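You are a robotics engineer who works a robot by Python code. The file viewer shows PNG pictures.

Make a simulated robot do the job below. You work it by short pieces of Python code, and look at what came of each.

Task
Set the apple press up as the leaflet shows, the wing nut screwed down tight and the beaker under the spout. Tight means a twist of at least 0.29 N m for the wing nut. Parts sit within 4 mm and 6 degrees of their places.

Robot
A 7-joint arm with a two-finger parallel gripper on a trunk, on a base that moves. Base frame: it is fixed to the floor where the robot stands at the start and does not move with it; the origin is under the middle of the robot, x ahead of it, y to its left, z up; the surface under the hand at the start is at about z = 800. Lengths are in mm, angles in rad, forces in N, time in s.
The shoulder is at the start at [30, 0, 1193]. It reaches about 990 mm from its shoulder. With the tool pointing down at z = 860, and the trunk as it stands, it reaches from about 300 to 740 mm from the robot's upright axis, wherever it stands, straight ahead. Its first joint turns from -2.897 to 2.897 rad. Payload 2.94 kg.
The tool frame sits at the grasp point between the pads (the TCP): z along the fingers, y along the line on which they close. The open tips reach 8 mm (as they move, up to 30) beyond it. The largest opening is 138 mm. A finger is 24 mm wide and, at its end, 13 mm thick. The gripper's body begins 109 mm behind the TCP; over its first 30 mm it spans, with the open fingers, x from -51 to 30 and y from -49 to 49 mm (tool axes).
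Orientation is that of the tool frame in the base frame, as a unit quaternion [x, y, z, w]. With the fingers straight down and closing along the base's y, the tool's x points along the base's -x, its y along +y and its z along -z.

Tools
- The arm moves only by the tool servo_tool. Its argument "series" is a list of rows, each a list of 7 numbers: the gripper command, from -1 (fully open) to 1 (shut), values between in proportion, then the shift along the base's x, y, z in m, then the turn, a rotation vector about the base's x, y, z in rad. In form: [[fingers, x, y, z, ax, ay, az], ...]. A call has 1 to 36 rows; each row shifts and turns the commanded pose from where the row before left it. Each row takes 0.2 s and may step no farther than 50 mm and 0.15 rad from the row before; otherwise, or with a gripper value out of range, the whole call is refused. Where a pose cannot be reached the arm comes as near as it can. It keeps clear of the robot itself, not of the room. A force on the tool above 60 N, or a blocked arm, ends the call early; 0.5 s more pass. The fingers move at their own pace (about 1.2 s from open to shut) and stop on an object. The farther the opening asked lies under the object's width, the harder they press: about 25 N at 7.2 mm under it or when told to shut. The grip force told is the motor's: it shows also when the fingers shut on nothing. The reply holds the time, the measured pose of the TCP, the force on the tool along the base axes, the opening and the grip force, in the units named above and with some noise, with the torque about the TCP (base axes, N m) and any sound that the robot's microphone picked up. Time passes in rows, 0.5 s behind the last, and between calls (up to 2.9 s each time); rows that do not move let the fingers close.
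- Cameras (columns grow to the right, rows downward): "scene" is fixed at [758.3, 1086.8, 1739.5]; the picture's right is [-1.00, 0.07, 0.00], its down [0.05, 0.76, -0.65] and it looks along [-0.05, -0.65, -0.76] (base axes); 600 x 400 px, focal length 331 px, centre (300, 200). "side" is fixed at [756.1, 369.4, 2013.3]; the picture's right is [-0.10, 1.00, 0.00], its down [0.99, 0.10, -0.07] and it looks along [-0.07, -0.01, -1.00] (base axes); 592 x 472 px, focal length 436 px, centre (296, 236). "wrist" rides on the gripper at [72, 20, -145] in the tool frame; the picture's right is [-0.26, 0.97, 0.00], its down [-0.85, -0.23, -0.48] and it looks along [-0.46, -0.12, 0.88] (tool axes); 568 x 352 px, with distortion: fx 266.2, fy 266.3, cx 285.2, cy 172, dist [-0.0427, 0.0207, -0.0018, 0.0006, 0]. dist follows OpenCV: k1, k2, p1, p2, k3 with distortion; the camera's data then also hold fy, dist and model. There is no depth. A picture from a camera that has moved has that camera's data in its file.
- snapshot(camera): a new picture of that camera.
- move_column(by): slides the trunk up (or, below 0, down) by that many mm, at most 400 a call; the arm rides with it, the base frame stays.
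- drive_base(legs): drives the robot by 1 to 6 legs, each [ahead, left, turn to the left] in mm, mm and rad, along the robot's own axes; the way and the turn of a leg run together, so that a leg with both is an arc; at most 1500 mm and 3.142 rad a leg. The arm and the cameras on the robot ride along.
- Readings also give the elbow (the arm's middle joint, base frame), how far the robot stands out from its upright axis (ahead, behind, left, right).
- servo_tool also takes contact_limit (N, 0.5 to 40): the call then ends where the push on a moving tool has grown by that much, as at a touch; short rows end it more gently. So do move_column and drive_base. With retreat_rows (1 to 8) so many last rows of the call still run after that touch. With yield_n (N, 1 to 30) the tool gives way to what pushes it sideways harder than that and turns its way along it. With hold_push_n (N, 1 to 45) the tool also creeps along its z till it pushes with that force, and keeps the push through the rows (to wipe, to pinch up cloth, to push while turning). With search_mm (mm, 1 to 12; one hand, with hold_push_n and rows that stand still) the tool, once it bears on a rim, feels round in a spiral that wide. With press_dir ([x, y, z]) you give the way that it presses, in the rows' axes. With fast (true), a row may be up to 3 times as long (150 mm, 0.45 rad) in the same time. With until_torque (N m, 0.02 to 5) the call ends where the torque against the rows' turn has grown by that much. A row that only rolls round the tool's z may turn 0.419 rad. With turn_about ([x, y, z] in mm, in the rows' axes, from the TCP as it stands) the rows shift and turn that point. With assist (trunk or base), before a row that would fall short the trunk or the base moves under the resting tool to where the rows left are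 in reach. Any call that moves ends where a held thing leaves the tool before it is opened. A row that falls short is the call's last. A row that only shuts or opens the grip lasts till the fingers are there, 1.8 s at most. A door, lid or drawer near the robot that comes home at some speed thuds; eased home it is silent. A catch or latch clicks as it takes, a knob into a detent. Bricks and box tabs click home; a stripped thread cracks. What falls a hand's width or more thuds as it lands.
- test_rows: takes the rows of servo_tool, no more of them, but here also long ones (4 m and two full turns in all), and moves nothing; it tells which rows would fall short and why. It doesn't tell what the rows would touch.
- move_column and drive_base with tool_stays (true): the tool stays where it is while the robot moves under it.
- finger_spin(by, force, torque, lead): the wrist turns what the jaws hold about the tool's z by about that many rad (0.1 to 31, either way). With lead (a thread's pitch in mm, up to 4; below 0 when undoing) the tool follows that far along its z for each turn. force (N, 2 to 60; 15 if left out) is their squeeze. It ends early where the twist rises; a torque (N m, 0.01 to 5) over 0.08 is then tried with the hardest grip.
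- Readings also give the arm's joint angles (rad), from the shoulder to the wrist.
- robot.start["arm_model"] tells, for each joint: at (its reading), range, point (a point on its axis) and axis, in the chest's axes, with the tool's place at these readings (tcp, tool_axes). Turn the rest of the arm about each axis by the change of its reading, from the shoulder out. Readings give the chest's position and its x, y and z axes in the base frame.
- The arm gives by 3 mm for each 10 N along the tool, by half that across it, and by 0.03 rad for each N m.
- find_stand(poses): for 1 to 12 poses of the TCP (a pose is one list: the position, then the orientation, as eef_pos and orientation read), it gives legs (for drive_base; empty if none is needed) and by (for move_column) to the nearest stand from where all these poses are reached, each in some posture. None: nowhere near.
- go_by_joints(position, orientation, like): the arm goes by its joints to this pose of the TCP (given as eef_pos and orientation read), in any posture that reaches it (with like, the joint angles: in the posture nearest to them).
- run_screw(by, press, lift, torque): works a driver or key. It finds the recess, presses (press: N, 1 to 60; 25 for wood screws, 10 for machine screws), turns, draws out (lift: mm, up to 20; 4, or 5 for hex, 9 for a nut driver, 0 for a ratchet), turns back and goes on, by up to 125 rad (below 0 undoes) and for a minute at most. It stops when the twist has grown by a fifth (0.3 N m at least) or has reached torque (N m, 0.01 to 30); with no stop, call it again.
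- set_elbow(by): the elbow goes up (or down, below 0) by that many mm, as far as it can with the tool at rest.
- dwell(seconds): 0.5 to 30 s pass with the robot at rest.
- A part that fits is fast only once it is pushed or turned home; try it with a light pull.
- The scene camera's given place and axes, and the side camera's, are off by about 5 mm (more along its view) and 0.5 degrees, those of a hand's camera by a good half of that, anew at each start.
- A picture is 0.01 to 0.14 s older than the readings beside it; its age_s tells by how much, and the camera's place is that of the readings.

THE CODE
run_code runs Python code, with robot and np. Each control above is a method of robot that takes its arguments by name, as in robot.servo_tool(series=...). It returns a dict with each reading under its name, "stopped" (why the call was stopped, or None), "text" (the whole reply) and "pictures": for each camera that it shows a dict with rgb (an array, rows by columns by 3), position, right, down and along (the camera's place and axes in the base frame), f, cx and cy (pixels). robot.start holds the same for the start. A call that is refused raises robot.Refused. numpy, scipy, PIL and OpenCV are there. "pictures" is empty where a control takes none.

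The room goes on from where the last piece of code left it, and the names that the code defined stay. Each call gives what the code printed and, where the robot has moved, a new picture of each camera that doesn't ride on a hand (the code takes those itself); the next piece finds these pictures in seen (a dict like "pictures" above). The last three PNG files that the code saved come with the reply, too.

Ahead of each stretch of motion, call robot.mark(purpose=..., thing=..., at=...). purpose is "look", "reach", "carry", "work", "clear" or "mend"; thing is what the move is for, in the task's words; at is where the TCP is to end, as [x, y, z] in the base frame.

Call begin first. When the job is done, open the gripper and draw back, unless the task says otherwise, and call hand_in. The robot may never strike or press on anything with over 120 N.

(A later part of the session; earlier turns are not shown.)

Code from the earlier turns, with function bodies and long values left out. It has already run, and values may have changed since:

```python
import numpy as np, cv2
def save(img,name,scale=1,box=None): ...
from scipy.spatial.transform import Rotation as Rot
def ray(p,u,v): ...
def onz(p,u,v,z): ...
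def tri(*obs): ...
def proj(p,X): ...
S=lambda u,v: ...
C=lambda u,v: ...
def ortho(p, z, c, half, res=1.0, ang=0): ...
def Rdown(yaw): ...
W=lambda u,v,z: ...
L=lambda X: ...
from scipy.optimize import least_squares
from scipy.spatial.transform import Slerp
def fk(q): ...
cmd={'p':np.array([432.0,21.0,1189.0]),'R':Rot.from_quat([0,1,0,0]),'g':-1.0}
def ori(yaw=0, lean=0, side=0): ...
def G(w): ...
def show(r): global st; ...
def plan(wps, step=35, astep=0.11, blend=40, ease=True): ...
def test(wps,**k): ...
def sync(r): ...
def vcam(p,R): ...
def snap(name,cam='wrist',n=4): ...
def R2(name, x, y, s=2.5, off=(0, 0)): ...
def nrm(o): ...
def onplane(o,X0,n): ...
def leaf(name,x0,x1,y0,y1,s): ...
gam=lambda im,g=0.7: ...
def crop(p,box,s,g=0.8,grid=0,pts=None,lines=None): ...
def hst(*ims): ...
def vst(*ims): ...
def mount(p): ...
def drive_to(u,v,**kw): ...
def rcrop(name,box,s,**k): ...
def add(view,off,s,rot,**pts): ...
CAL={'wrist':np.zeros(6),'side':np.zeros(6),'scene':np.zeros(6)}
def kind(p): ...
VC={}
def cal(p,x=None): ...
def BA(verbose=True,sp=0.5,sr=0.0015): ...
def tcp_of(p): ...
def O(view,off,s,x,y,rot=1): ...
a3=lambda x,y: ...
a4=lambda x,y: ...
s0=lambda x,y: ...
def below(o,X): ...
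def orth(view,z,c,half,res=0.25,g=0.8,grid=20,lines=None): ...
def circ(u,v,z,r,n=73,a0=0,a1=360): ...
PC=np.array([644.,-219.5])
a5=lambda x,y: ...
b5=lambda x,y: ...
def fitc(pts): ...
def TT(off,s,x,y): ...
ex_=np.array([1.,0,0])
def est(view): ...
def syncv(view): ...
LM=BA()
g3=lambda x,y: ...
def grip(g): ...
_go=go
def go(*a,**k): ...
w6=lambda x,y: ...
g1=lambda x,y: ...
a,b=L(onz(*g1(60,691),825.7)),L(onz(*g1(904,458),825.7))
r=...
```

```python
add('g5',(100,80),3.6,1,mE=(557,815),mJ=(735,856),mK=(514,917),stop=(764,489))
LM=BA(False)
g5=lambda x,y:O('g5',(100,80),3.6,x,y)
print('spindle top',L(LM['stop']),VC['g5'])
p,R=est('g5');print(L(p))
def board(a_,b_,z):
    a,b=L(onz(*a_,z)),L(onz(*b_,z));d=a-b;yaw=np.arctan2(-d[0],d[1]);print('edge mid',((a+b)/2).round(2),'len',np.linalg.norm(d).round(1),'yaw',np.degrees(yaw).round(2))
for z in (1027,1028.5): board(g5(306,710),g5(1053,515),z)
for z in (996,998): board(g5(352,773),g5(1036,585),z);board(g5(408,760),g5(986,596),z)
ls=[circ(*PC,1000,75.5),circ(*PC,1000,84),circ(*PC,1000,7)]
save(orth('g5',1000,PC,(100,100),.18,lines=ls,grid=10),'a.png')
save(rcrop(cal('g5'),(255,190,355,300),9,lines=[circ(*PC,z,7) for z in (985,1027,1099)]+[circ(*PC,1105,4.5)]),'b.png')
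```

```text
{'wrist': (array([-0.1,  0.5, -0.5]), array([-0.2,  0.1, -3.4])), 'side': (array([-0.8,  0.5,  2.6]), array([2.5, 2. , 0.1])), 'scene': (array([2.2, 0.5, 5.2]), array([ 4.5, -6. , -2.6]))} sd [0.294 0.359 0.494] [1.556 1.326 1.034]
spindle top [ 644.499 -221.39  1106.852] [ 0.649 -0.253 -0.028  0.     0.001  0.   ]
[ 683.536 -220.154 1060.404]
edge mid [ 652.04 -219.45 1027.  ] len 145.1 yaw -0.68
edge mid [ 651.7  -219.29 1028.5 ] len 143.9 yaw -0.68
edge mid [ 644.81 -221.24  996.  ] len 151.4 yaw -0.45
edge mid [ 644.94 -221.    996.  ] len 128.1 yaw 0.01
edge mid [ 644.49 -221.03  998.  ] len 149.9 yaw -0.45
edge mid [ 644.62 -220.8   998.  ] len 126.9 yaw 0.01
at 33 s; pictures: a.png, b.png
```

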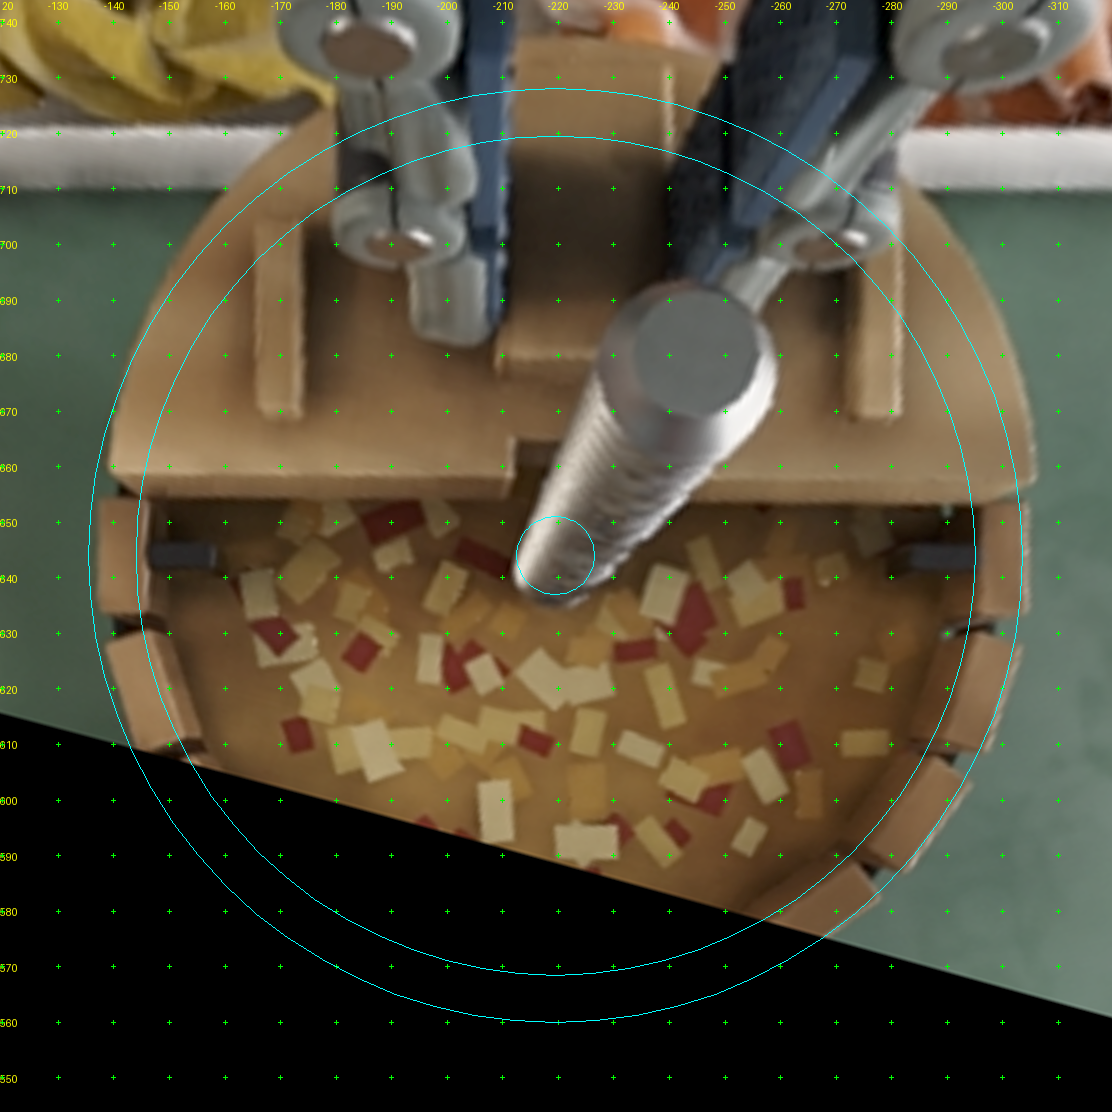

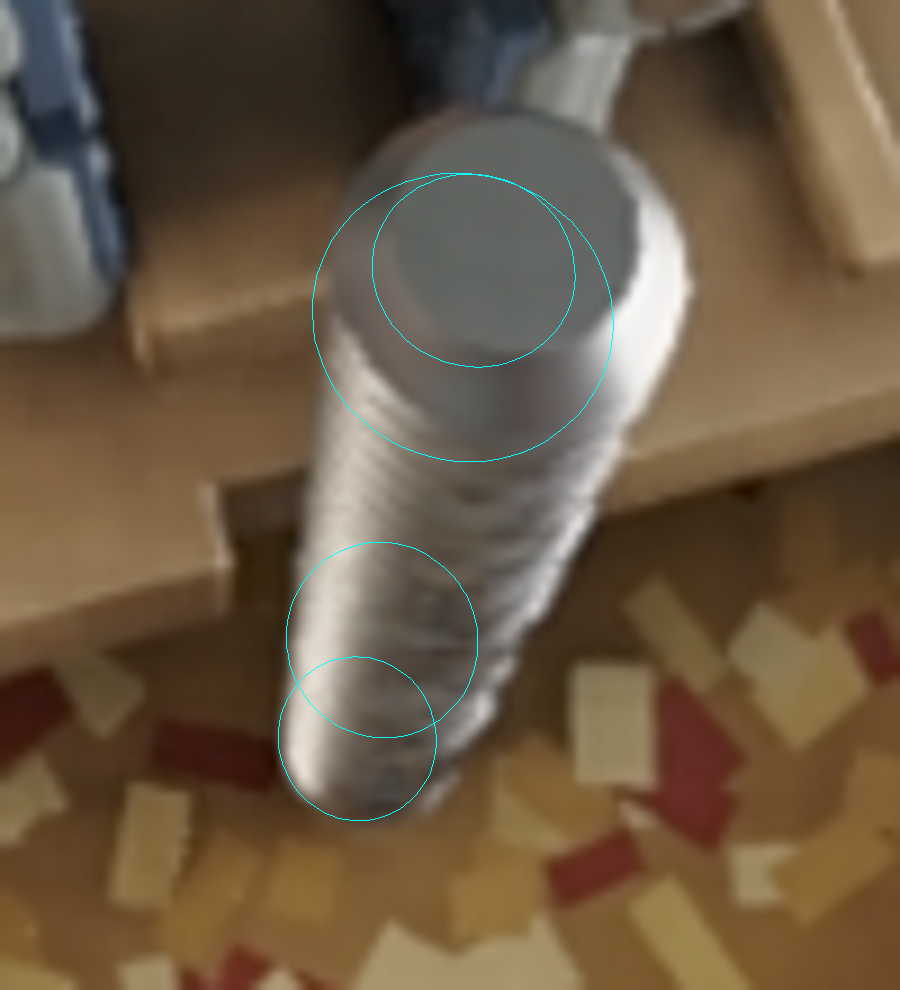

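```python
PC=np.array([644.6,-221.0])
def rel(du=0,dv=0,dz=0,dyaw=0): return (cmd['p']+W(du,dv,dz),Rot.from_euler('z',np.radians(dyaw))*cmd['R'])
r=go([rel(-4.2,-1.5,-5,0.35),rel(-4.2,-1.5,-30,0.35)],step=5,blend=2,contact_limit=4)
snap('g6')
save(rcrop('g6',(150,130,450,352),4),'a.png')
```

```text
t 34.8 stop stopped in row 7: the force on the tool changed by as much as was asked; the commanded pose now lies on the row's line, as far along as the tool got | L [ 678.9 -220.8 1039.1] err [0.1 0.5 9.1] rot err [-0.005 -0.005 -0.   ] | F [-0.4  0.1  1.3] M [-0.   -0.03 -0.03] open 25.3 gf 25.1
    q [0.286, 0.96, 0.487, 0.969, -0.414, 1.293, -0.302] elbow [ 350. -103. 1374.] base [ 76. 102.] -24.7 chest z 1193.1
time: 34.8
eef_pos: [709.3, 80.6, 1039.1]
orientation: [-0.215, 0.977, -0.002, 0.003]
force: [-0.4, -0.1, 1.3]
moment: [0.01, -0.03, -0.03]
opening: 25.3
gripper_force: 25.1
joint angles: [0.286, 0.96, 0.487, 0.969, -0.414, 1.293, -0.302]
elbow: [361.2, 50.9, 1374.1]
joints allow a turn about the tool's z of: [3.665, -2.967]
trunk travel left (down, up): [-413.0, 41.0]
robot x, y, heading: [27.3, 124.0, -0.003]
stands out: [732.0, 283.0, 283.0, 283.0]
chest position: [28.8, 121.0, 1193.1]
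chest axes: [[1.0, 0.0032, 0.0], [-0.0032, 1.0, 0.0], [0.0, 0.0, 1.0]]
stopped in row 7: the force on the tool changed by as much as was asked; the commanded pose now lies on the row's line, as far along as the tool got
at 35 s; pictures: scene, side, a.png
```

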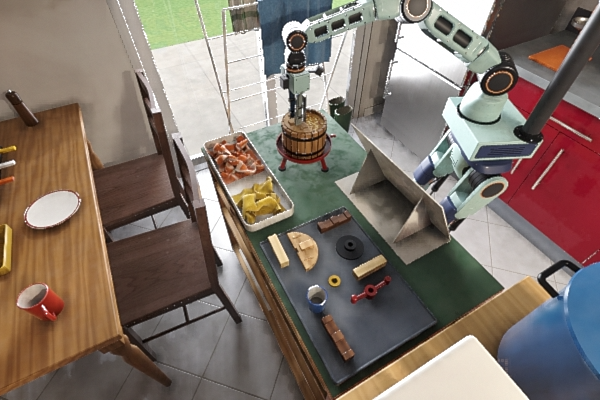

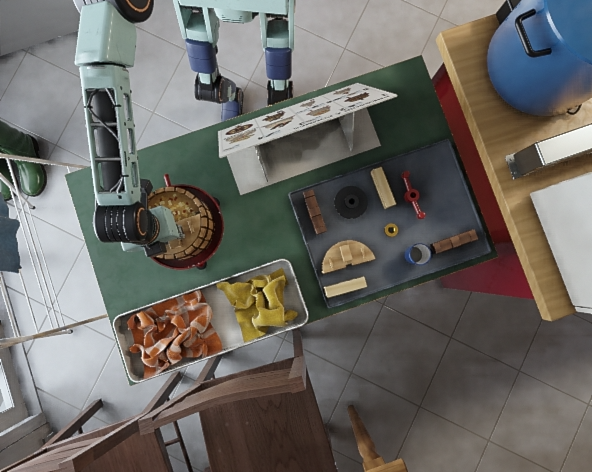

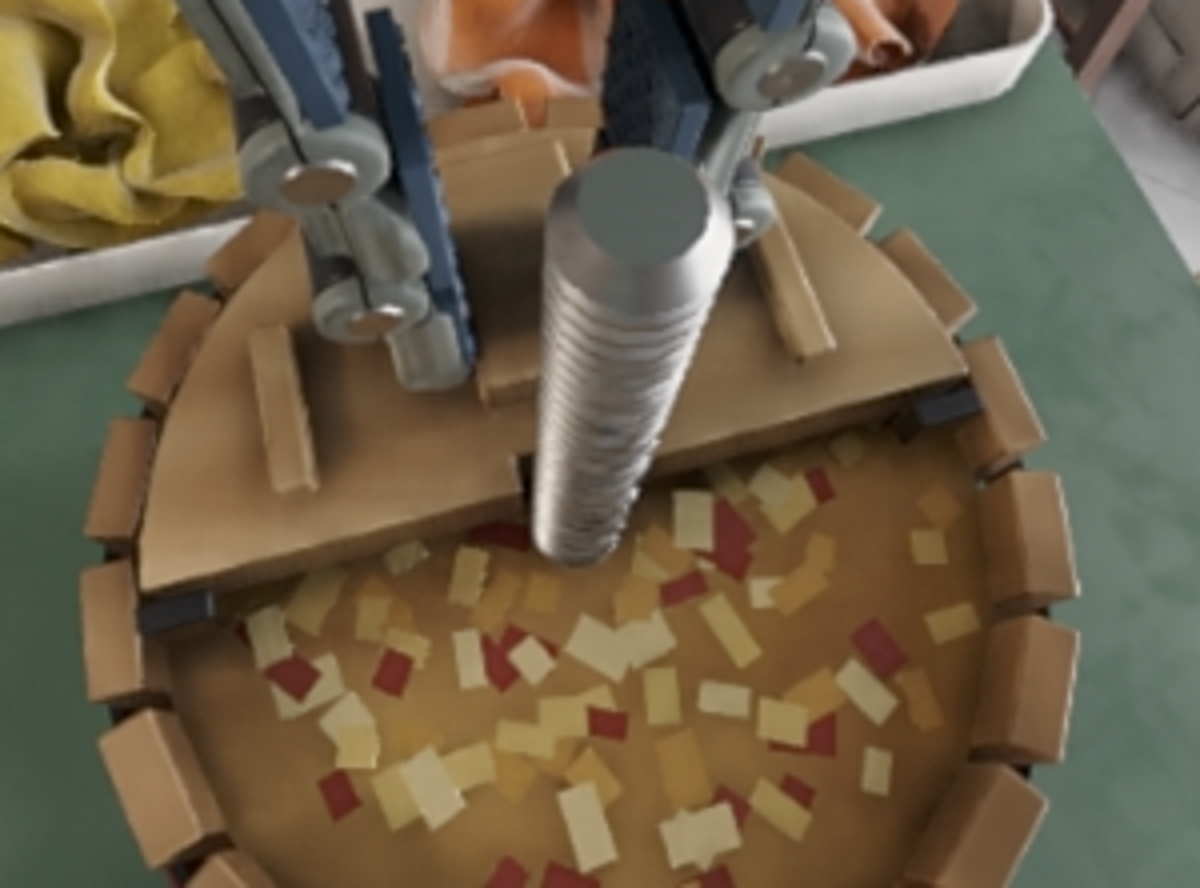

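```python
add('g6',(150,130),4,1,mE=(393,672),mJ=(608,723),mK=(339,796),stop=(644,207))
LM=BA(False)
print(L(LM['stop']),L(LM['mE']),L(LM['mJ']),L(est('g6')[0]))
print('bottom',below(w6(158,727),onz(*w6(118,712),819.3)),below(w6(1030,492),onz(*w6(1069,456),819.3)))
g2=lambda x,y:O('g2',(170,110),4,x,y)
z2=est('g2')[0][2]-31.7;print('thick',z2-below(g2(100,1462-760),onz(*g2(60,1449-760),z2)),z2-below(g2(871,1249-760),onz(*g2(904,1218-760),z2)))
g6=lambda x,y:O('g6',(150,130),4,x,y)
for z in (1004,1006): board(g6(139,592),g6(969,372),z)
for z in (984,987): board(g6(168,665),g6(953,445),z)
for z in (998,1000,1002): board(g6(84,637),g6(1023,387),z)
```

```text
{'wrist': (array([-0.1,  0.5, -0.5]), array([-0.1, -0.2, -3.3])), 'side': (array([-0.7,  0.6,  2.3]), array([2.5, 1.8, 0.2])), 'scene': (array([2.2, 0.6, 5. ]), array([ 4.6, -5.9, -2.5]))} sd [0.285 0.356 0.493] [1.527 1.267 1.   ]
[ 644.443 -221.472 1107.073] [ 627.732 -183.551  985.634] [ 610.728 -217.135  985.642] [ 679.054 -221.374 1039.687]
bottom 798.640949245763 799.8290929629601
thick 21.12089408554334 17.346726579878577
edge mid [ 647.93 -221.21 1004.  ] len 147.1 yaw 0.01
edge mid [ 647.47 -220.99 1006.  ] len 145.4 yaw 0.01
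edge mid [ 639.39 -220.55  984.  ] len 149.9 yaw 0.33
edge mid [ 638.9  -220.26  987.  ] len 147.7 yaw 0.33
edge mid [ 644.24 -221.4   998.  ] len 169.9 yaw -0.12
edge mid [ 643.84 -221.18 1000.  ] len 168.1 yaw -0.12
edge mid [ 643.43 -220.96 1002.  ] len 166.3 yaw -0.12
at 35 s; pictures: none, as the robot has not moved
```

```python
PC=np.array([644.5,-221.3])
def at_tip(u,v,z,R,d=29.7): return W(u,v,z)-R.apply([0,0,d])
Rg=ori(-3.8,11);pg=at_tip(848.5,163.7,830.5,Rg)
pre=pg+W(-3,0,22)
wp=[(W(682,-221,1085),ori(0,0)),(W(790,60,1030),ori(-3,9)),(pre+W(-10,0,45),Rg),(pre,Rg)]
t=test(wp+[(pg,Rg)])
if 'every row' in t['text']:
    robot.mark(purpose='clear',thing='first half board',at=list(W(682,-221,1085)))
    grip(G(38))
    robot.mark(purpose='reach',thing='second half board',at=list(pg))
    r=go(wp);snap('w7')
    save(rcrop('w7',(130,90,430,320),4),'a.png')
```

```text
18 every row is in reach
t 35.4 stop None | L [ 678.7 -220.8 1039. ] err [-0.1 -0.  -0.1] rot err [0. 0. 0.] | F [-0.3  0.3 -0.2] M [-0.03  0.    0.02] open 38.3 gf 0.0
    q [0.288, 0.958, 0.487, 0.969, -0.414, 1.292, -0.302] elbow [ 350. -103. 1374.] base [ 76. 102.] -24.7 chest z 1193.2
t 39.4 stop None | L [838.6 163.1 879.9] err [-1.3 -0.9 -1.8] rot err [ 0.005  0.012 -0.002] | F [-0.3 -0.2 -1. ] M [-0.02  0.01  0.02] open 38.3 gf 0.1
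    q [-0.414, 1.319, 0.382, 0.695, -0.466, 1.004, 0.349] elbow [ 465.   97. 1253.] base [ 76. 102.] -24.7 chest z 1193.4
at 39 s; pictures: scene, side, a.png
```

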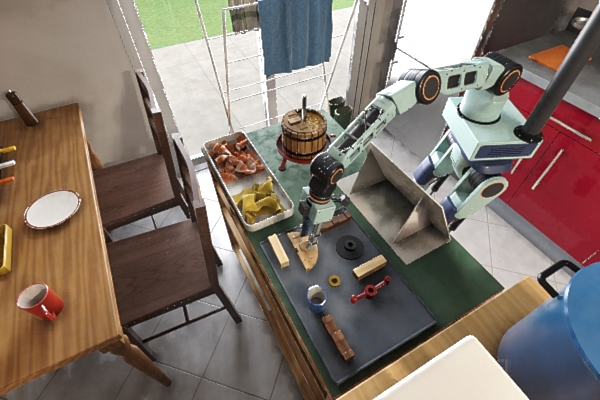

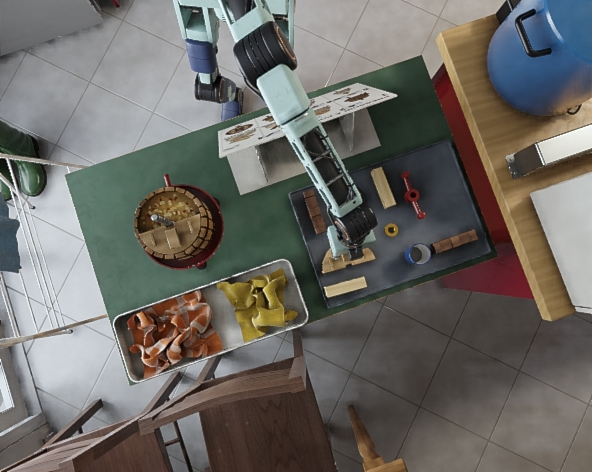

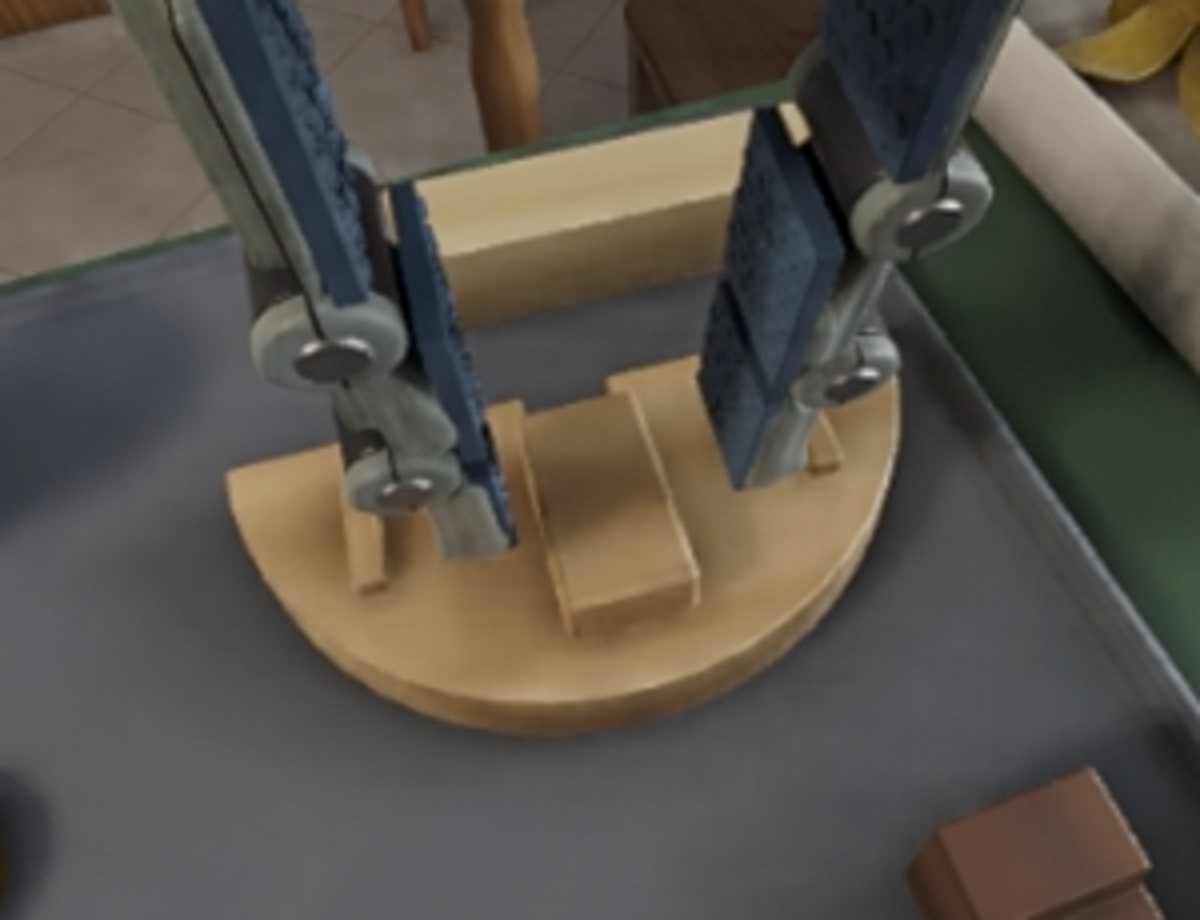

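```python
add('w7',(130,90),4,1,h1l=(226,473),d1fl=(938,829),d1fr=(1091,767))
LM=BA(False)
w7=lambda x,y:O('w7',(130,90),4,x,y)
print([L(LM[k]).round(1) for k in ('h1l','h1r','d1fl','d1fr','d1nl','d1nr')],L(est('w7')[0]))
print([L(onz(*w7(*p),838.5)).round(1) for p in [(527,416),(633,391),(697,577),(571,608)]])
arc=np.array([L(onz(*w7(*p),825.7))[:2] for p in [(226,473),(250,540),(300,615),(380,672),(480,699),(580,701),(680,680),(770,635),(840,560),(885,475),(898,400)]]);print(fitc(arc))
r=go([(pg+W(0.5,0,0.5),)],step=18,contact_limit=6)
if not r['stopped']:
    r=grip(1.0);snap('g7');save(rcrop('g7',(160,130,410,310),5),'a.png')
```

```text
{'wrist': (array([-0.1,  0.7, -0.5]), array([ 0.6,  0.1, -3.3])), 'side': (array([-0.7,  0.7,  2.1]), array([2.7, 1.9, 0.1])), 'scene': (array([2. , 0.9, 4.6]), array([ 4.6, -5.7, -2.9]))} sd [0.274 0.341 0.486] [1.398 1.219 0.995]
[array([885.8, 235.6, 825.7]), array([875.9,  86.7, 827. ]), array([772. , 134.5, 836.8]), array([772.5, 106. , 834.2]), array([652.6, 136.1, 836. ]), array([652. , 107.5, 835.5])] [839.017 162.914 880.873]
[array([868.2, 172.9, 838.5]), array([866.6, 151. , 838.5]), array([823.7, 154. , 838.5]), array([825.7, 176.9, 838.5])]
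(array([884.751, 162.415,  72.782]), array([ 0.3, -0.7,  0. ,  0.5, -0. , -0.1,  0.2,  0.4, -0.7, -0.4,  0.6]))
t 40.8 stop None | L [841.4 164.1 858.4] err [-1.9  0.1 -1.8] rot err [ 0.004  0.01  -0.002] | F [-1.  -0.3 -0.7] M [ 0.01 -0.04 -0.01] open 38.3 gf 0.1
    q [-0.424, 1.374, 0.379, 0.639, -0.466, 0.998, 0.339] elbow [ 464.   99. 1234.] base [ 76. 102.] -24.7 chest z 1193.4
t 41.5 stop None | L [844.4 163.6 858.2] err [ 1.  -0.5 -2. ] rot err [ 0.004  0.01  -0.002] | F [ 0.5 -0.2  1. ] M [-0.    0.01  0.02] open 25.4 gf 24.7
    q [-0.426, 1.379, 0.379, 0.628, -0.464, 1.004, 0.335] elbow [ 467.  101. 1229.] base [ 76. 102.] -24.7 chest z 1193.4
at 42 s; pictures: scene, side, a.png
```

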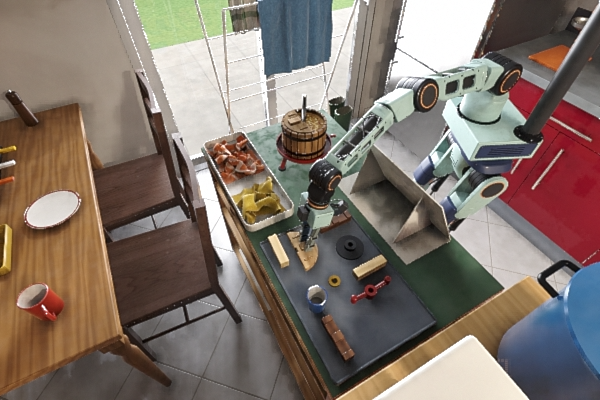

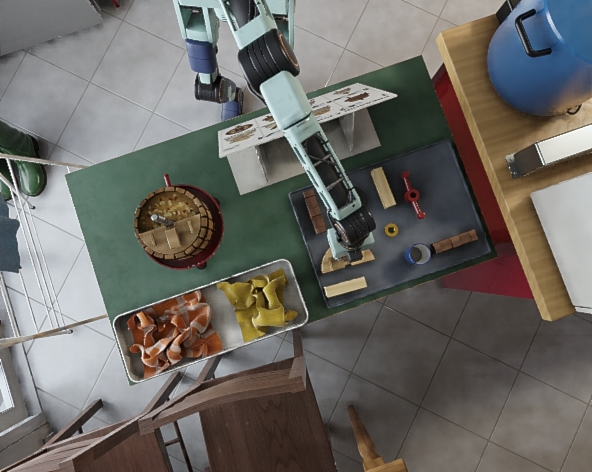

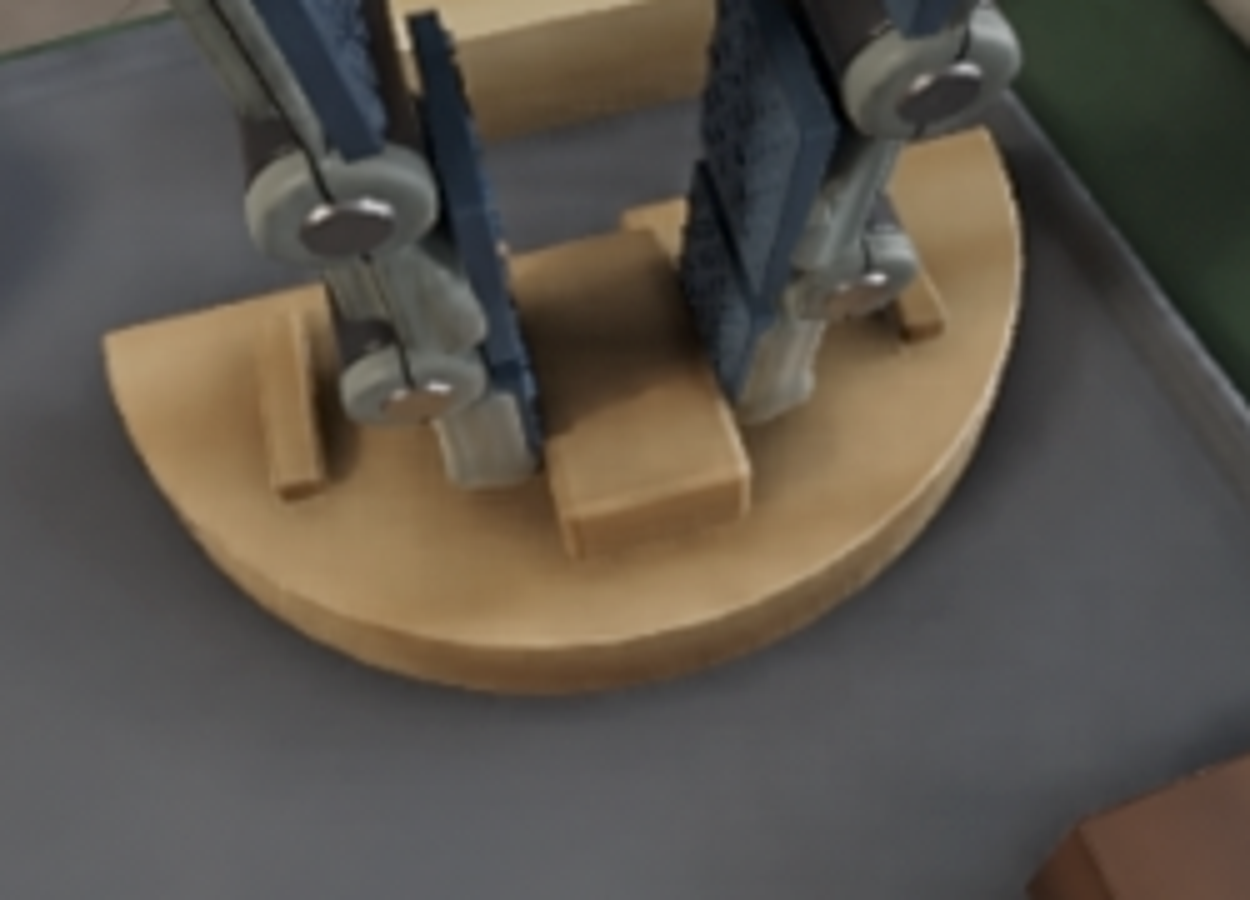

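```python
def Rz(deg): return Rot.from_euler('z',np.radians(deg))
HOLD={}
def hold(view,c,yaw):
    p,R=est(view);HOLD['p']=R.inv().apply(W(*c)-p);HOLD['R']=R.inv()*Rz(yaw);print('in tool',HOLD['p'])
def put(u,v,z,yaw=0):
    R=Rz(yaw)*HOLD['R'].inv();return W(u,v,z)-R.apply(HOLD['p']),R
def held(view):
    p,R=est(view);return L(p+R.apply(HOLD['p'])),np.degrees(L((R*HOLD['R']).as_rotvec()))
g7=lambda x,y:O('g7',(160,130),5,x,y)
board(g7(103,335),g7(985,126),825.7)
ARC7=[(103,335),(130,435),(190,525),(280,588),(400,632),(540,648),(680,625),(820,560),(920,480),(990,370),(1022,260),(1015,190),(985,126)]
arc=np.array([L(onz(*g7(*p),825.7))[:2] for p in ARC7]);c,e=fitc(arc);print(c,e)
a,b=L(onz(*g7(103,335),825.7)),L(onz(*g7(985,126),825.7));yaw=np.degrees(np.arctan2(-(a-b)[0],(a-b)[1]))
cc=(a+b)/2+Rz(yaw).apply([3.3,0,0]);print(cc)
hold('g7',cc,yaw)
robot.mark(purpose='carry',thing='second half board',at=list(put(*PC,1005)[0]))
wp=[put(878,160,900,yaw),put(790,50,1050,-1),put(630,-110,1052,0),put(630,-215,1045,0),put(641,-221.3,1029,0)]
t=test(wp,step=28,blend=40)
if 'every row' in t['text']:
    r=go(wp,step=28,blend=40);snap('g8');print(held('g8'))
    save(rcrop('g8',(130,50,440,320),4),'a.png')
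```

```text
edge mid [881.89 160.73 825.7 ] len 146.3 yaw -3.63
[886.475 160.769  73.692] [-0.7 -0.3  0.6  0.4  0.3  0.5  0.1 -0.7 -0.6 -0.9  0.5  0.8 -0.1]
[885.183 160.521 825.7  ]
in tool [-34.456   0.01   40.98 ]
25 every row is in reach
t 47.1 stop None | L [ 601.7 -222.7 1062. ] err [ 2.1 -1.4 -1. ] rot err [ 0.     0.001 -0.   ] | F [-0.1  0.  -1.9] M [ 0.04  0.   -0.02] open 25.4 gf 25.6
    q [0.564, 0.639, 0.555, 1.525, -0.281, 0.915, -0.389] elbow [ 252. -101. 1467.] base [ 76. 102.] -24.7 chest z 1193.2
(array([ 640.097, -223.787, 1027.674]), array([0.137, 0.24 , 0.046]))
at 47 s; pictures: scene, side, a.png
```

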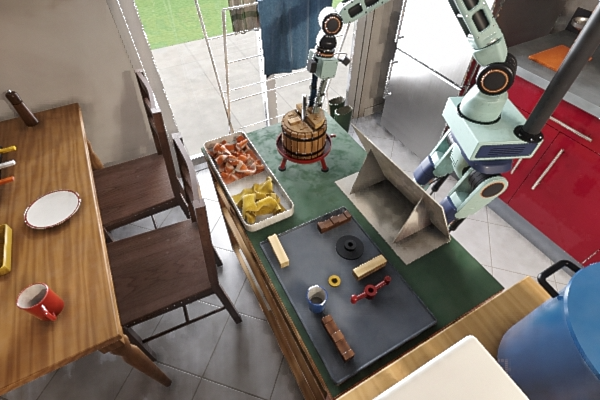

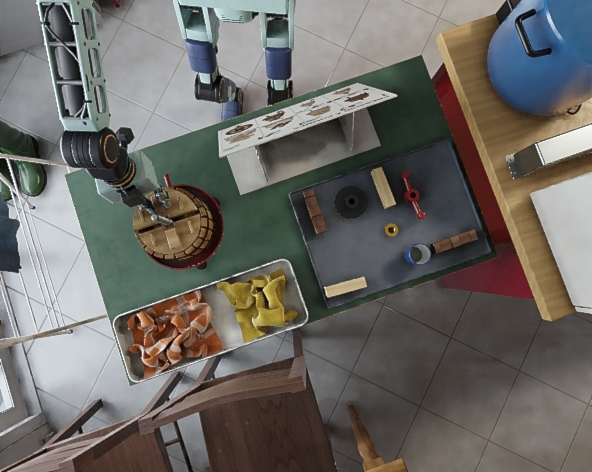

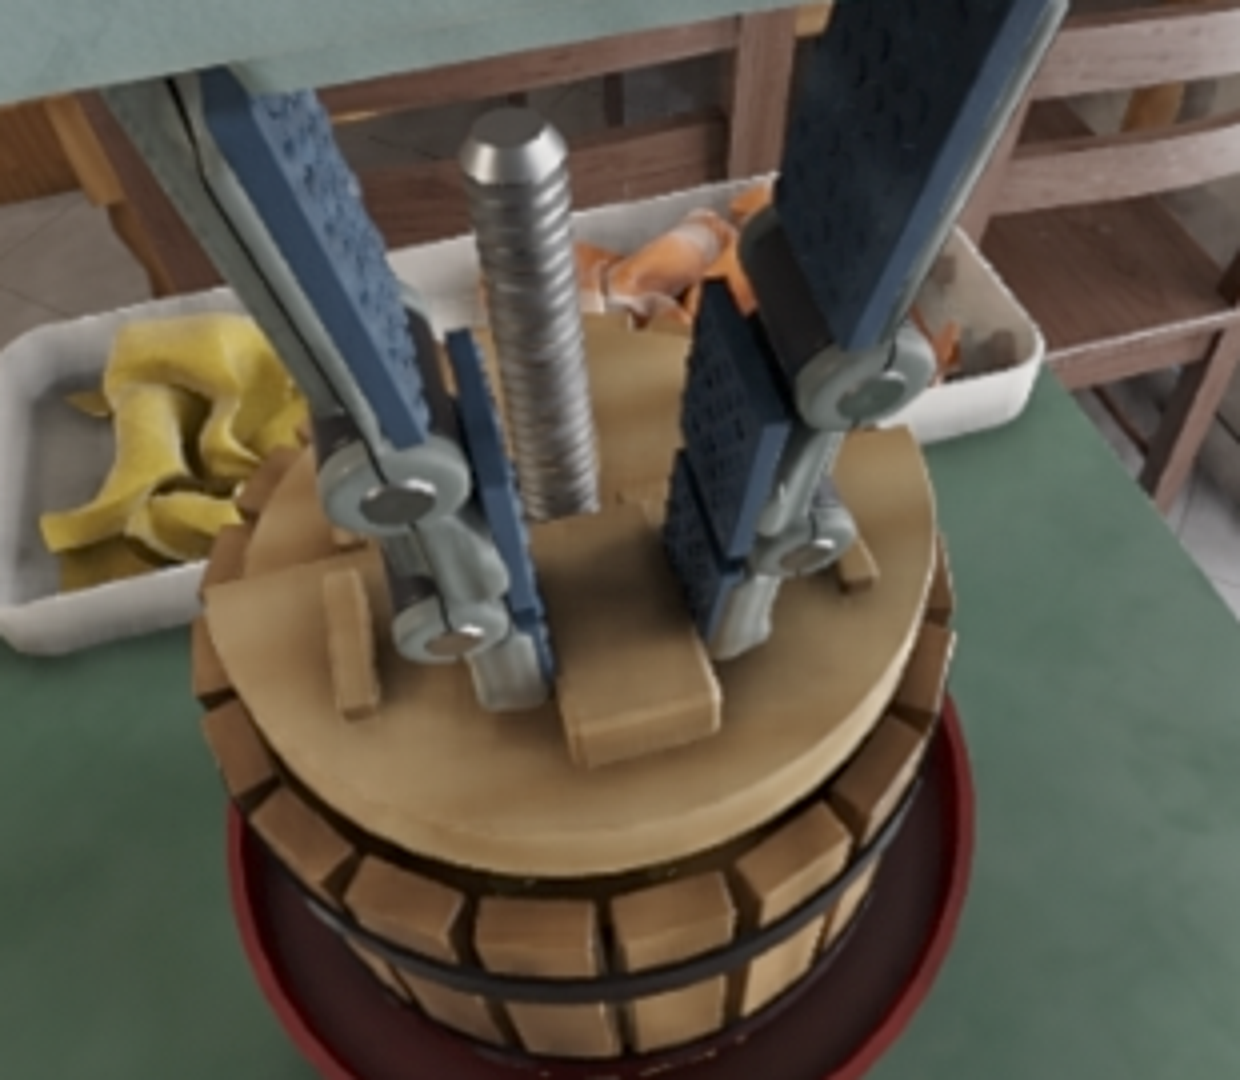

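```python
SV=dict(ri=75.,ro=83.,hw=10.3,z=1000.,a=0.)
def stave(ang,outer,side,S=None):
    S=S or SV;t=np.radians(ang+S['a']);r=S['ro'] if outer else S['ri'];c=S.get('c',PC)
    return W(c[0]+r*np.cos(t)-side*S['hw']*np.sin(t),c[1]+r*np.sin(t)+side*S['hw']*np.cos(t),S['z'])
so=[((90,1,-1),(80,571)),((90,1,1),(88,703)),((90,0,-1),(135,559)),((90,0,1),(143,693)),((108,1,-1),(98,742)),((108,1,1),(152,870)),((108,0,-1),(150,706)),((108,0,1),(203,830)),((270,1,1),(998,336)),((270,1,-1),(1047,438)),((270,0,-1),(1003,450)),((252,1,1),(1057,473)),((252,1,-1),(1081,595)),((252,0,1),(1012,470)),((252,0,-1),(1030,593)),((234,1,1),(1081,630)),((234,1,-1),(1065,764)),((234,0,1),(1031,614)),((234,0,-1),(1016,745)),((216,1,1),(1049,800)),((216,0,1),(1003,765)),((72,1,1),(82,535)),((72,1,-1),(111,419)),((54,1,1),(125,387)),((54,1,-1),(182,288)),((288,1,-1),(978,309)),((288,1,1),(907,227)),((306,1,-1),(882,208)),((306,1,1),(796,151))]
g3b=lambda x,y:O('g3',(378,150),6,x,y)
so2=[((90,0,-1),(565,640)),((90,0,1),(645,783)),((108,0,-1),(663,805)),((108,0,1),(793,940)),((126,0,-1),(820,965)),((126,0,1),(984,1080)),((72,0,1),(552,612)),((72,0,-1),(518,474))]
def f(x):
    S=dict(ri=x[0],ro=x[1],hw=x[2],z=x[3],a=x[4],c=x[5:7])
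    return np.concatenate([proj(cal('g6'),stave(*k,S))[0]-g6(*p)[1:] for k,p in so]+[proj(cal('g3'),stave(*k,S))[0]-g3b(*p)[1:] for k,p in so2])
s=least_squares(f,[75,83,10.3,1000,0,*PC]);print(s.x,s.fun.std())
SV=dict(ri=s.x[0],ro=s.x[1],hw=s.x[2],z=s.x[3],a=s.x[4],c=s.x[5:7])
def locate(view,off,sc,pairs,sp=1.2,sr=0.003):
    X=np.array([p[0] for p in pairs]);uv=np.array([O(view,off,sc,*p[1])[1:] for p in pairs])
    f=lambda x:np.r_[((proj(cal(view,CAL['wrist']+x),X)-uv)/0.4).ravel(),x/np.array([sp]*3+[sr]*3)]
    s=least_squares(f,np.zeros(6),x_scale=[1,1,1,.003,.003,.003],loss='soft_l1',f_scale=2);VC[view]=s.x
    print('located',view,(s.x*[1,1,1,1e3,1e3,1e3]).round(1),'px',(s.fun[:-6].reshape(-1,2)*.4).round(1).tolist(),'TCP',L(est(view)[0]).round(1))
STOP=LM['stop'].copy()
locate('g8',(130,50),4,[(STOP,(510,126))]*2+[(stave(*k),p) for k,p in [((180,0,-1),(611,893)),((180,0,1),(720,870)),((180,1,-1),(616,937)),((180,1,1),(735,910)),((162,0,-1),(482,897)),((162,0,1),(594,896)),((162,1,-1),(476,938)),((162,1,1),(592,939)),((144,0,-1),(363,856)),((144,0,1),(464,893)),((144,1,-1),(345,893)),((144,1,1),(447,934)),((198,0,1),(822,800)),((198,1,-1),(760,897)),((198,1,1),(850,833))]])
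print(held('g8'))
g8=lambda x,y:O('g8',(130,50),4,x,y)
board(g8(204,589),g8(908,424),held('g8')[0][2])
```

```text
[  75.474   83.983   10.228  999.829   -0.118  644.068 -221.27 ] 0.4576474751627098
located g8 [ 1.4  0.2  0.1 -0.4  1.5  1.9] px [[-0.1, -0.3], [-0.1, -0.3], [-0.1, -0.5], [0.2, 1.4], [-2.0, -1.1], [0.2, 0.2], [0.2, 1.0], [0.3, -0.3], [0.2, -0.7], [0.6, -1.6], [-0.8, 1.1], [0.2, 0.9], [0.3, -0.3], [1.1, 0.0], [-0.1, 0.6], [-1.0, 0.5], [-0.4, -0.1]] TCP [ 599.6 -222.4 1062. ]
(array([ 640.842, -222.211, 1027.846]), array([0.264, 0.185, 0.014]))
edge mid [ 636.94 -222.03 1027.85] len 145.6 yaw -0.4
at 47 s; pictures: none, as the robot has not moved
```

```python
PC=np.array([644.3,-221.3])
r=go([rel(3.5,0.8,-3,0.1),rel(3.5,0.8,-27,0.1)],step=4.5,blend=2,contact_limit=4)
snap('g9');print(held('g9'))
save(rcrop('g9',(130,50,440,320),4),'a.png')
```

```text
t 48.6 stop stopped in row 5: the force on the tool changed by as much as was asked; the commanded pose now lies on the row's line, as far along as the tool got | L [ 602.9 -222.7 1052.2] err [-0.2 -2.2 16.2] rot err [ 0.001  0.003 -0.004] | F [-0.1  0.3 -0.1] M [-0.01  0.    0.  ] open 25.4 gf 24.5
    q [0.552, 0.653, 0.546, 1.531, -0.286, 0.894, -0.382] elbow [ 254. -104. 1461.] base [ 76. 102.] -24.7 chest z 1193.1
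time: 48.6
eef_pos: [641.0, 47.4, 1052.2]
orientation: [-0.209, 0.974, 0.021, 0.088]
force: [-0.2, 0.2, -0.1]
moment: [-0.01, 0.0, 0.0]
opening: 25.4
gripper_force: 24.5
joint angles: [0.552, 0.653, 0.546, 1.531, -0.286, 0.894, -0.382]
elbow: [273.8, 10.9, 1460.8]
joints allow a turn about the tool's z of: [4.189, -3.142]
trunk travel left (down, up): [-414.0, 40.0]
robot x, y, heading: [27.3, 124.0, -0.003]
stands out: [643.0, 283.0, 283.0, 283.0]
chest position: [29.2, 122.6, 1193.1]
chest axes: [[1.0, 0.0033, 0.0001], [-0.0033, 1.0, 0.0], [-0.0001, 0.0, 1.0]]
stopped in row 5: the force on the tool changed by as much as was asked; the commanded pose now lies on the row's line, as far along as the tool got
(array([ 644.315, -221.94 , 1018.618]), array([ 0.125,  0.099, -0.084]))
at 49 s; pictures: scene, side, a.png
```

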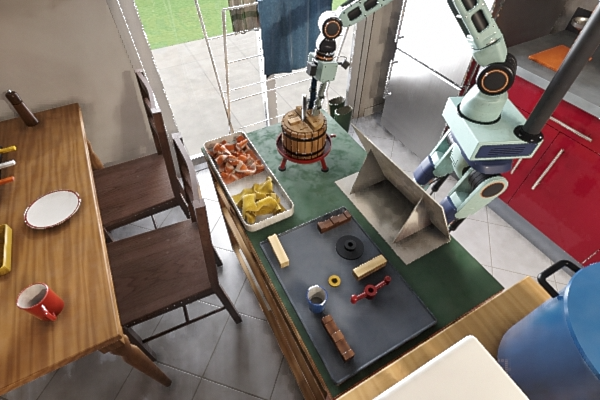

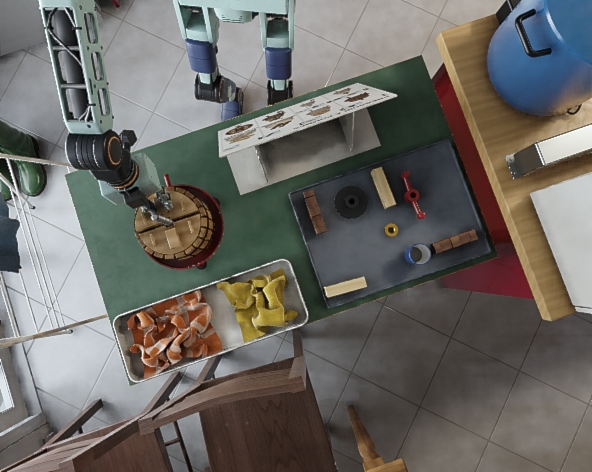

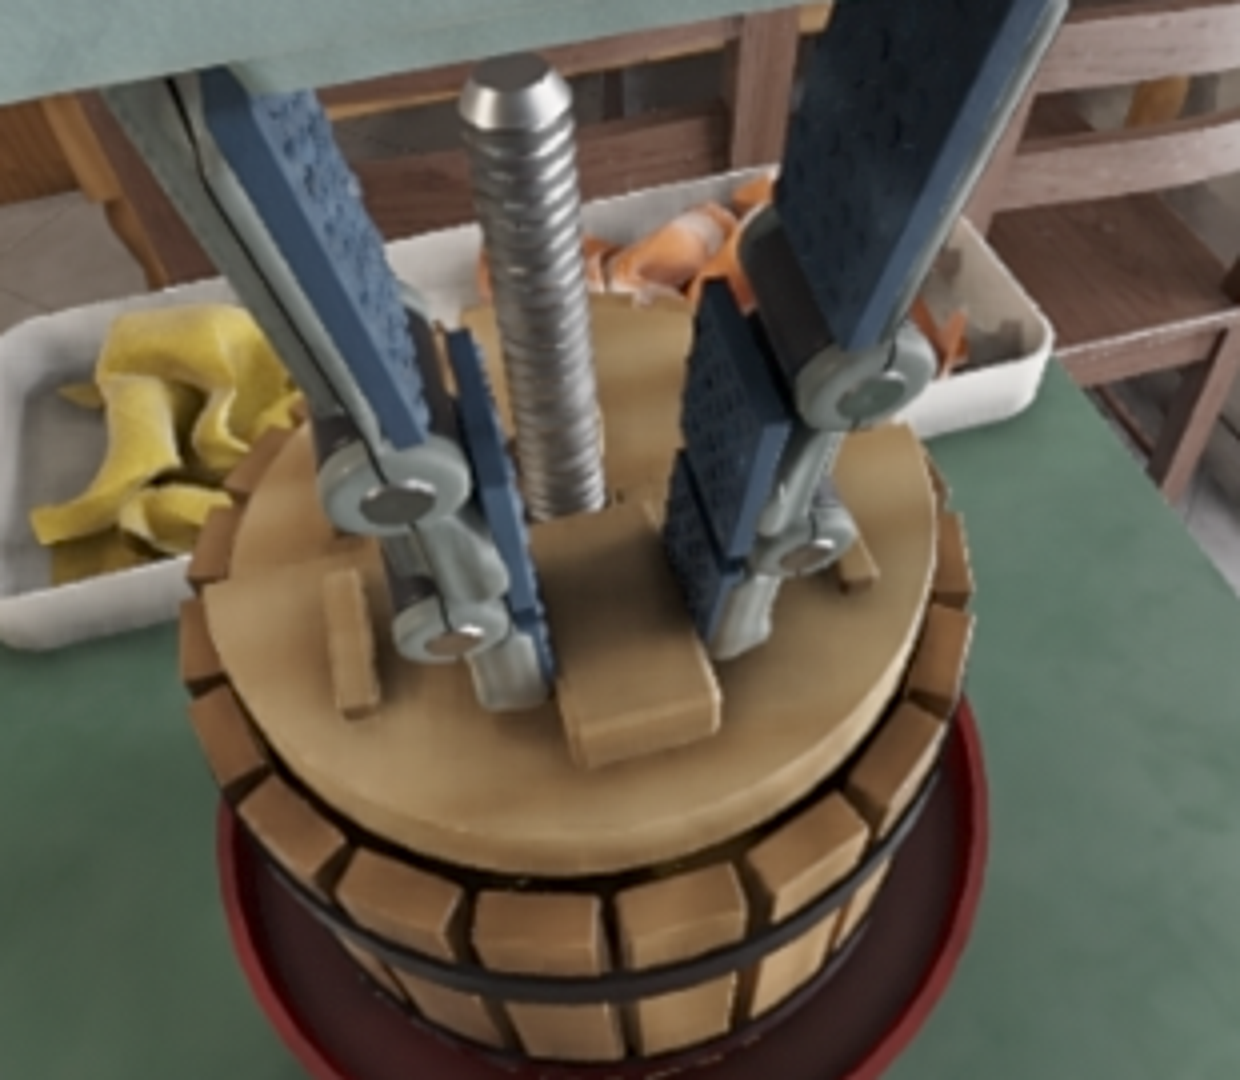

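```python
g9=lambda x,y:O('g9',(130,50),4,x,y)
locate('g9',(130,50),4,[(STOP,(511,71))]*2+[(stave(*k),p) for k,p in [((180,0,-1),(615,889)),((180,0,1),(733,860)),((180,1,-1),(621,933)),((180,1,1),(748,906)),((162,0,-1),(479,892)),((162,0,1),(600,892)),((162,1,-1),(471,937)),((162,1,1),(600,937)),((144,0,-1),(357,847)),((144,0,1),(464,887)),((144,1,-1),(335,886)),((144,1,1),(445,931)),((198,0,1),(838,790)),((198,0,-1),(747,854)),((198,1,1),(869,825)),((126,1,-1),(238,805)),((126,0,-1),(271,772)),((108,1,-1),(186,702)),((90,1,-1),(181,603)),((90,1,1),(180,688))]])
print(held('g9'))
board(g9(204,589),g9(908,424),held('g9')[0][2])
for p in [(280,768),(350,832),(450,868),(560,877),(680,857),(780,812),(860,750)]:
    X=L(onz(*g9(*p),998.5))[:2]-PC;print(np.degrees(np.arctan2(X[1],X[0])).round(),np.linalg.norm(X).round(1))
save(orth('g9',999,PC+[-30,0],(60,95),.15,lines=[circ(*PC,999,73),circ(*PC,999,75.5)],grid=10),'a.png')
```

```text
located g9 [-0.1 -1.2  0.1 -1.5  1.5  1.1] px [[-0.0, -0.3], [-0.0, -0.3], [-0.6, -0.4], [0.6, 0.5], [-2.5, -1.5], [0.2, 0.2], [-0.3, 0.9], [0.5, -0.2], [-0.7, -0.4], [1.3, -1.6], [-0.6, 0.3], [0.6, 0.6], [-0.2, -1.0], [1.3, -0.1], [-0.1, 0.5], [-0.3, 1.0], [-0.2, -0.0], [0.3, -0.2], [-0.3, 0.0], [0.1, -0.3], [0.4, 1.1], [-0.1, 2.3]] TCP [ 602.4 -221.6 1052. ]
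(array([ 643.746, -221.484, 1018.019]), array([ 0.207, -0.014, -0.083]))
edge mid [ 639.85 -221.32 1018.02] len 145.6 yaw -0.46
118.0 74.7
133.0 74.9
149.0 73.6
165.0 72.8
-179.0 72.6
-163.0 73.0
-147.0 74.2
at 49 s; pictures: a.png
```

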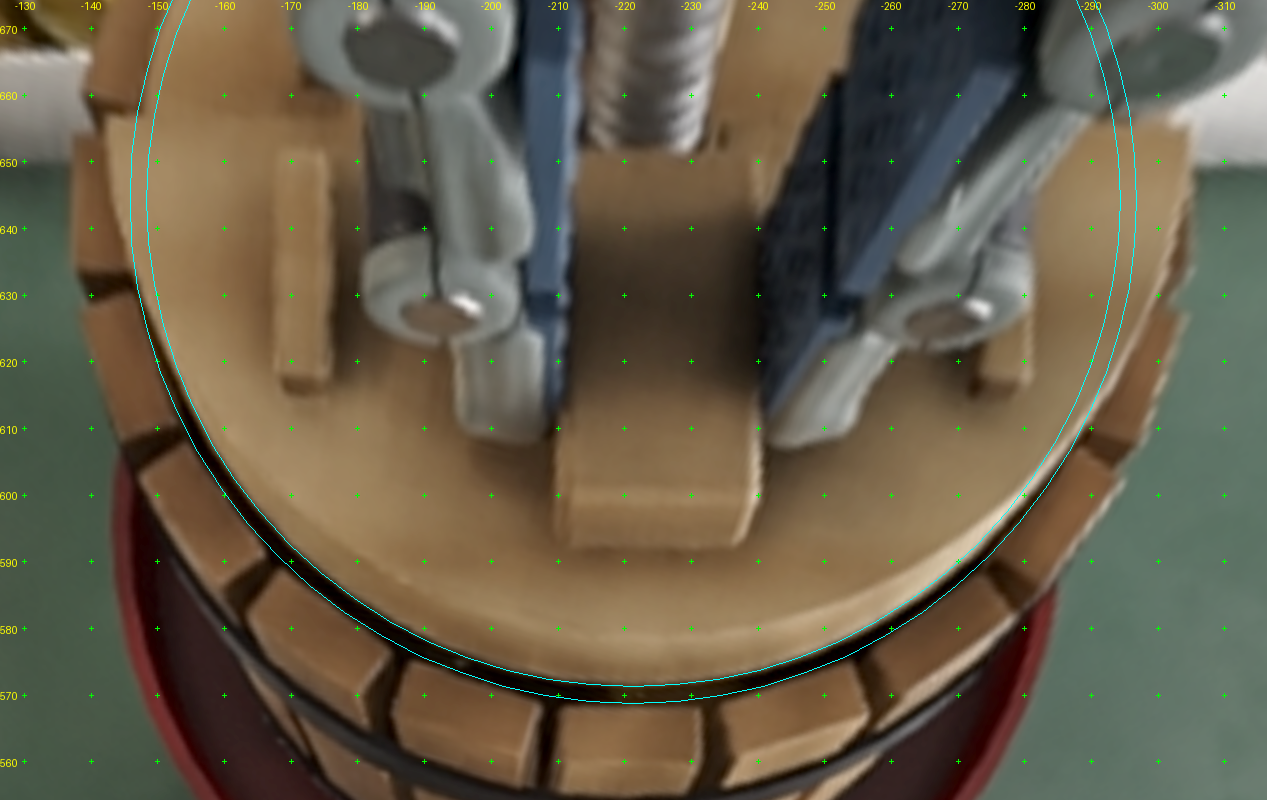

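```python
def sync(r):
    cmd['p']=np.array(r['eef_pos'],float);cmd['R']=Rot.from_quat(r['orientation'])
def go(wps,step=35,astep=0.11,blend=40,ease=True,tail=None,**kw):
    rows,tr=plan(wps,step,astep,blend,ease);p0,R0=cmd['p'],cmd['R']
    g=tr[-1][2]
    for x in (tail or []):
        g=x if x is not None else g; rows.append([g,0,0,0,0,0,0])
    r=robot.servo_tool(series=rows,**kw)
    cmd['p'],cmd['R'],cmd['g']=tr[-1][0],tr[-1][1],g
    if r['stopped']:
        if "row's line" in r['stopped']:
            ps=[p0]+[t[0] for t in tr];Rs=[R0]+[t[1] for t in tr];m=np.array(r['eef_pos']);best=None
            for i in range(len(tr)):
                d=ps[i+1]-ps[i];s=np.clip((m-ps[i])@d/max(d@d,1e-9),0,1);x=ps[i]+s*d
                if best is None or np.linalg.norm(x-m)<best[0]: best=(np.linalg.norm(x-m),x,Slerp([0,1],Rot.concatenate(Rs[i:i+2]))(s))
            cmd['p'],cmd['R']=best[1],best[2]
        else: sync(r)
    show(r)
    for l in r['text'].split('\n'):
        if l.startswith(('heard','mean')): print('   ',l)
    return r
r=go([rel(-1.5,0,0.5),rel(-1.5,0,-1.5),rel(-1.5,0,-17)],step=3.5,blend=0.1,contact_limit=4)
snap('g10');print(held('g10'))
save(rcrop('g10',(130,50,440,320),3),'a.png')
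```

```text
t 50.5 stop stopped in row 7: the force on the tool changed by as much as was asked; the commanded pose now lies on the row's line, as far along as the tool got | L [ 601.3 -222.3 1038.5] err [-0.2  0.4  0. ] rot err [0.002 0.002 0.   ] | F [-0.5  0.2  0. ] M [-0.04  0.02 -0.02] open 25.4 gf 24.9
    q [0.55, 0.667, 0.538, 1.548, -0.293, 0.864, -0.38] elbow [ 256. -109. 1458.] base [ 76. 102.] -24.7 chest z 1193.2
(array([ 642.148, -221.179, 1003.33 ]), array([0.128, 0.176, 0.035]))
at 51 s; pictures: scene, side, a.png
```

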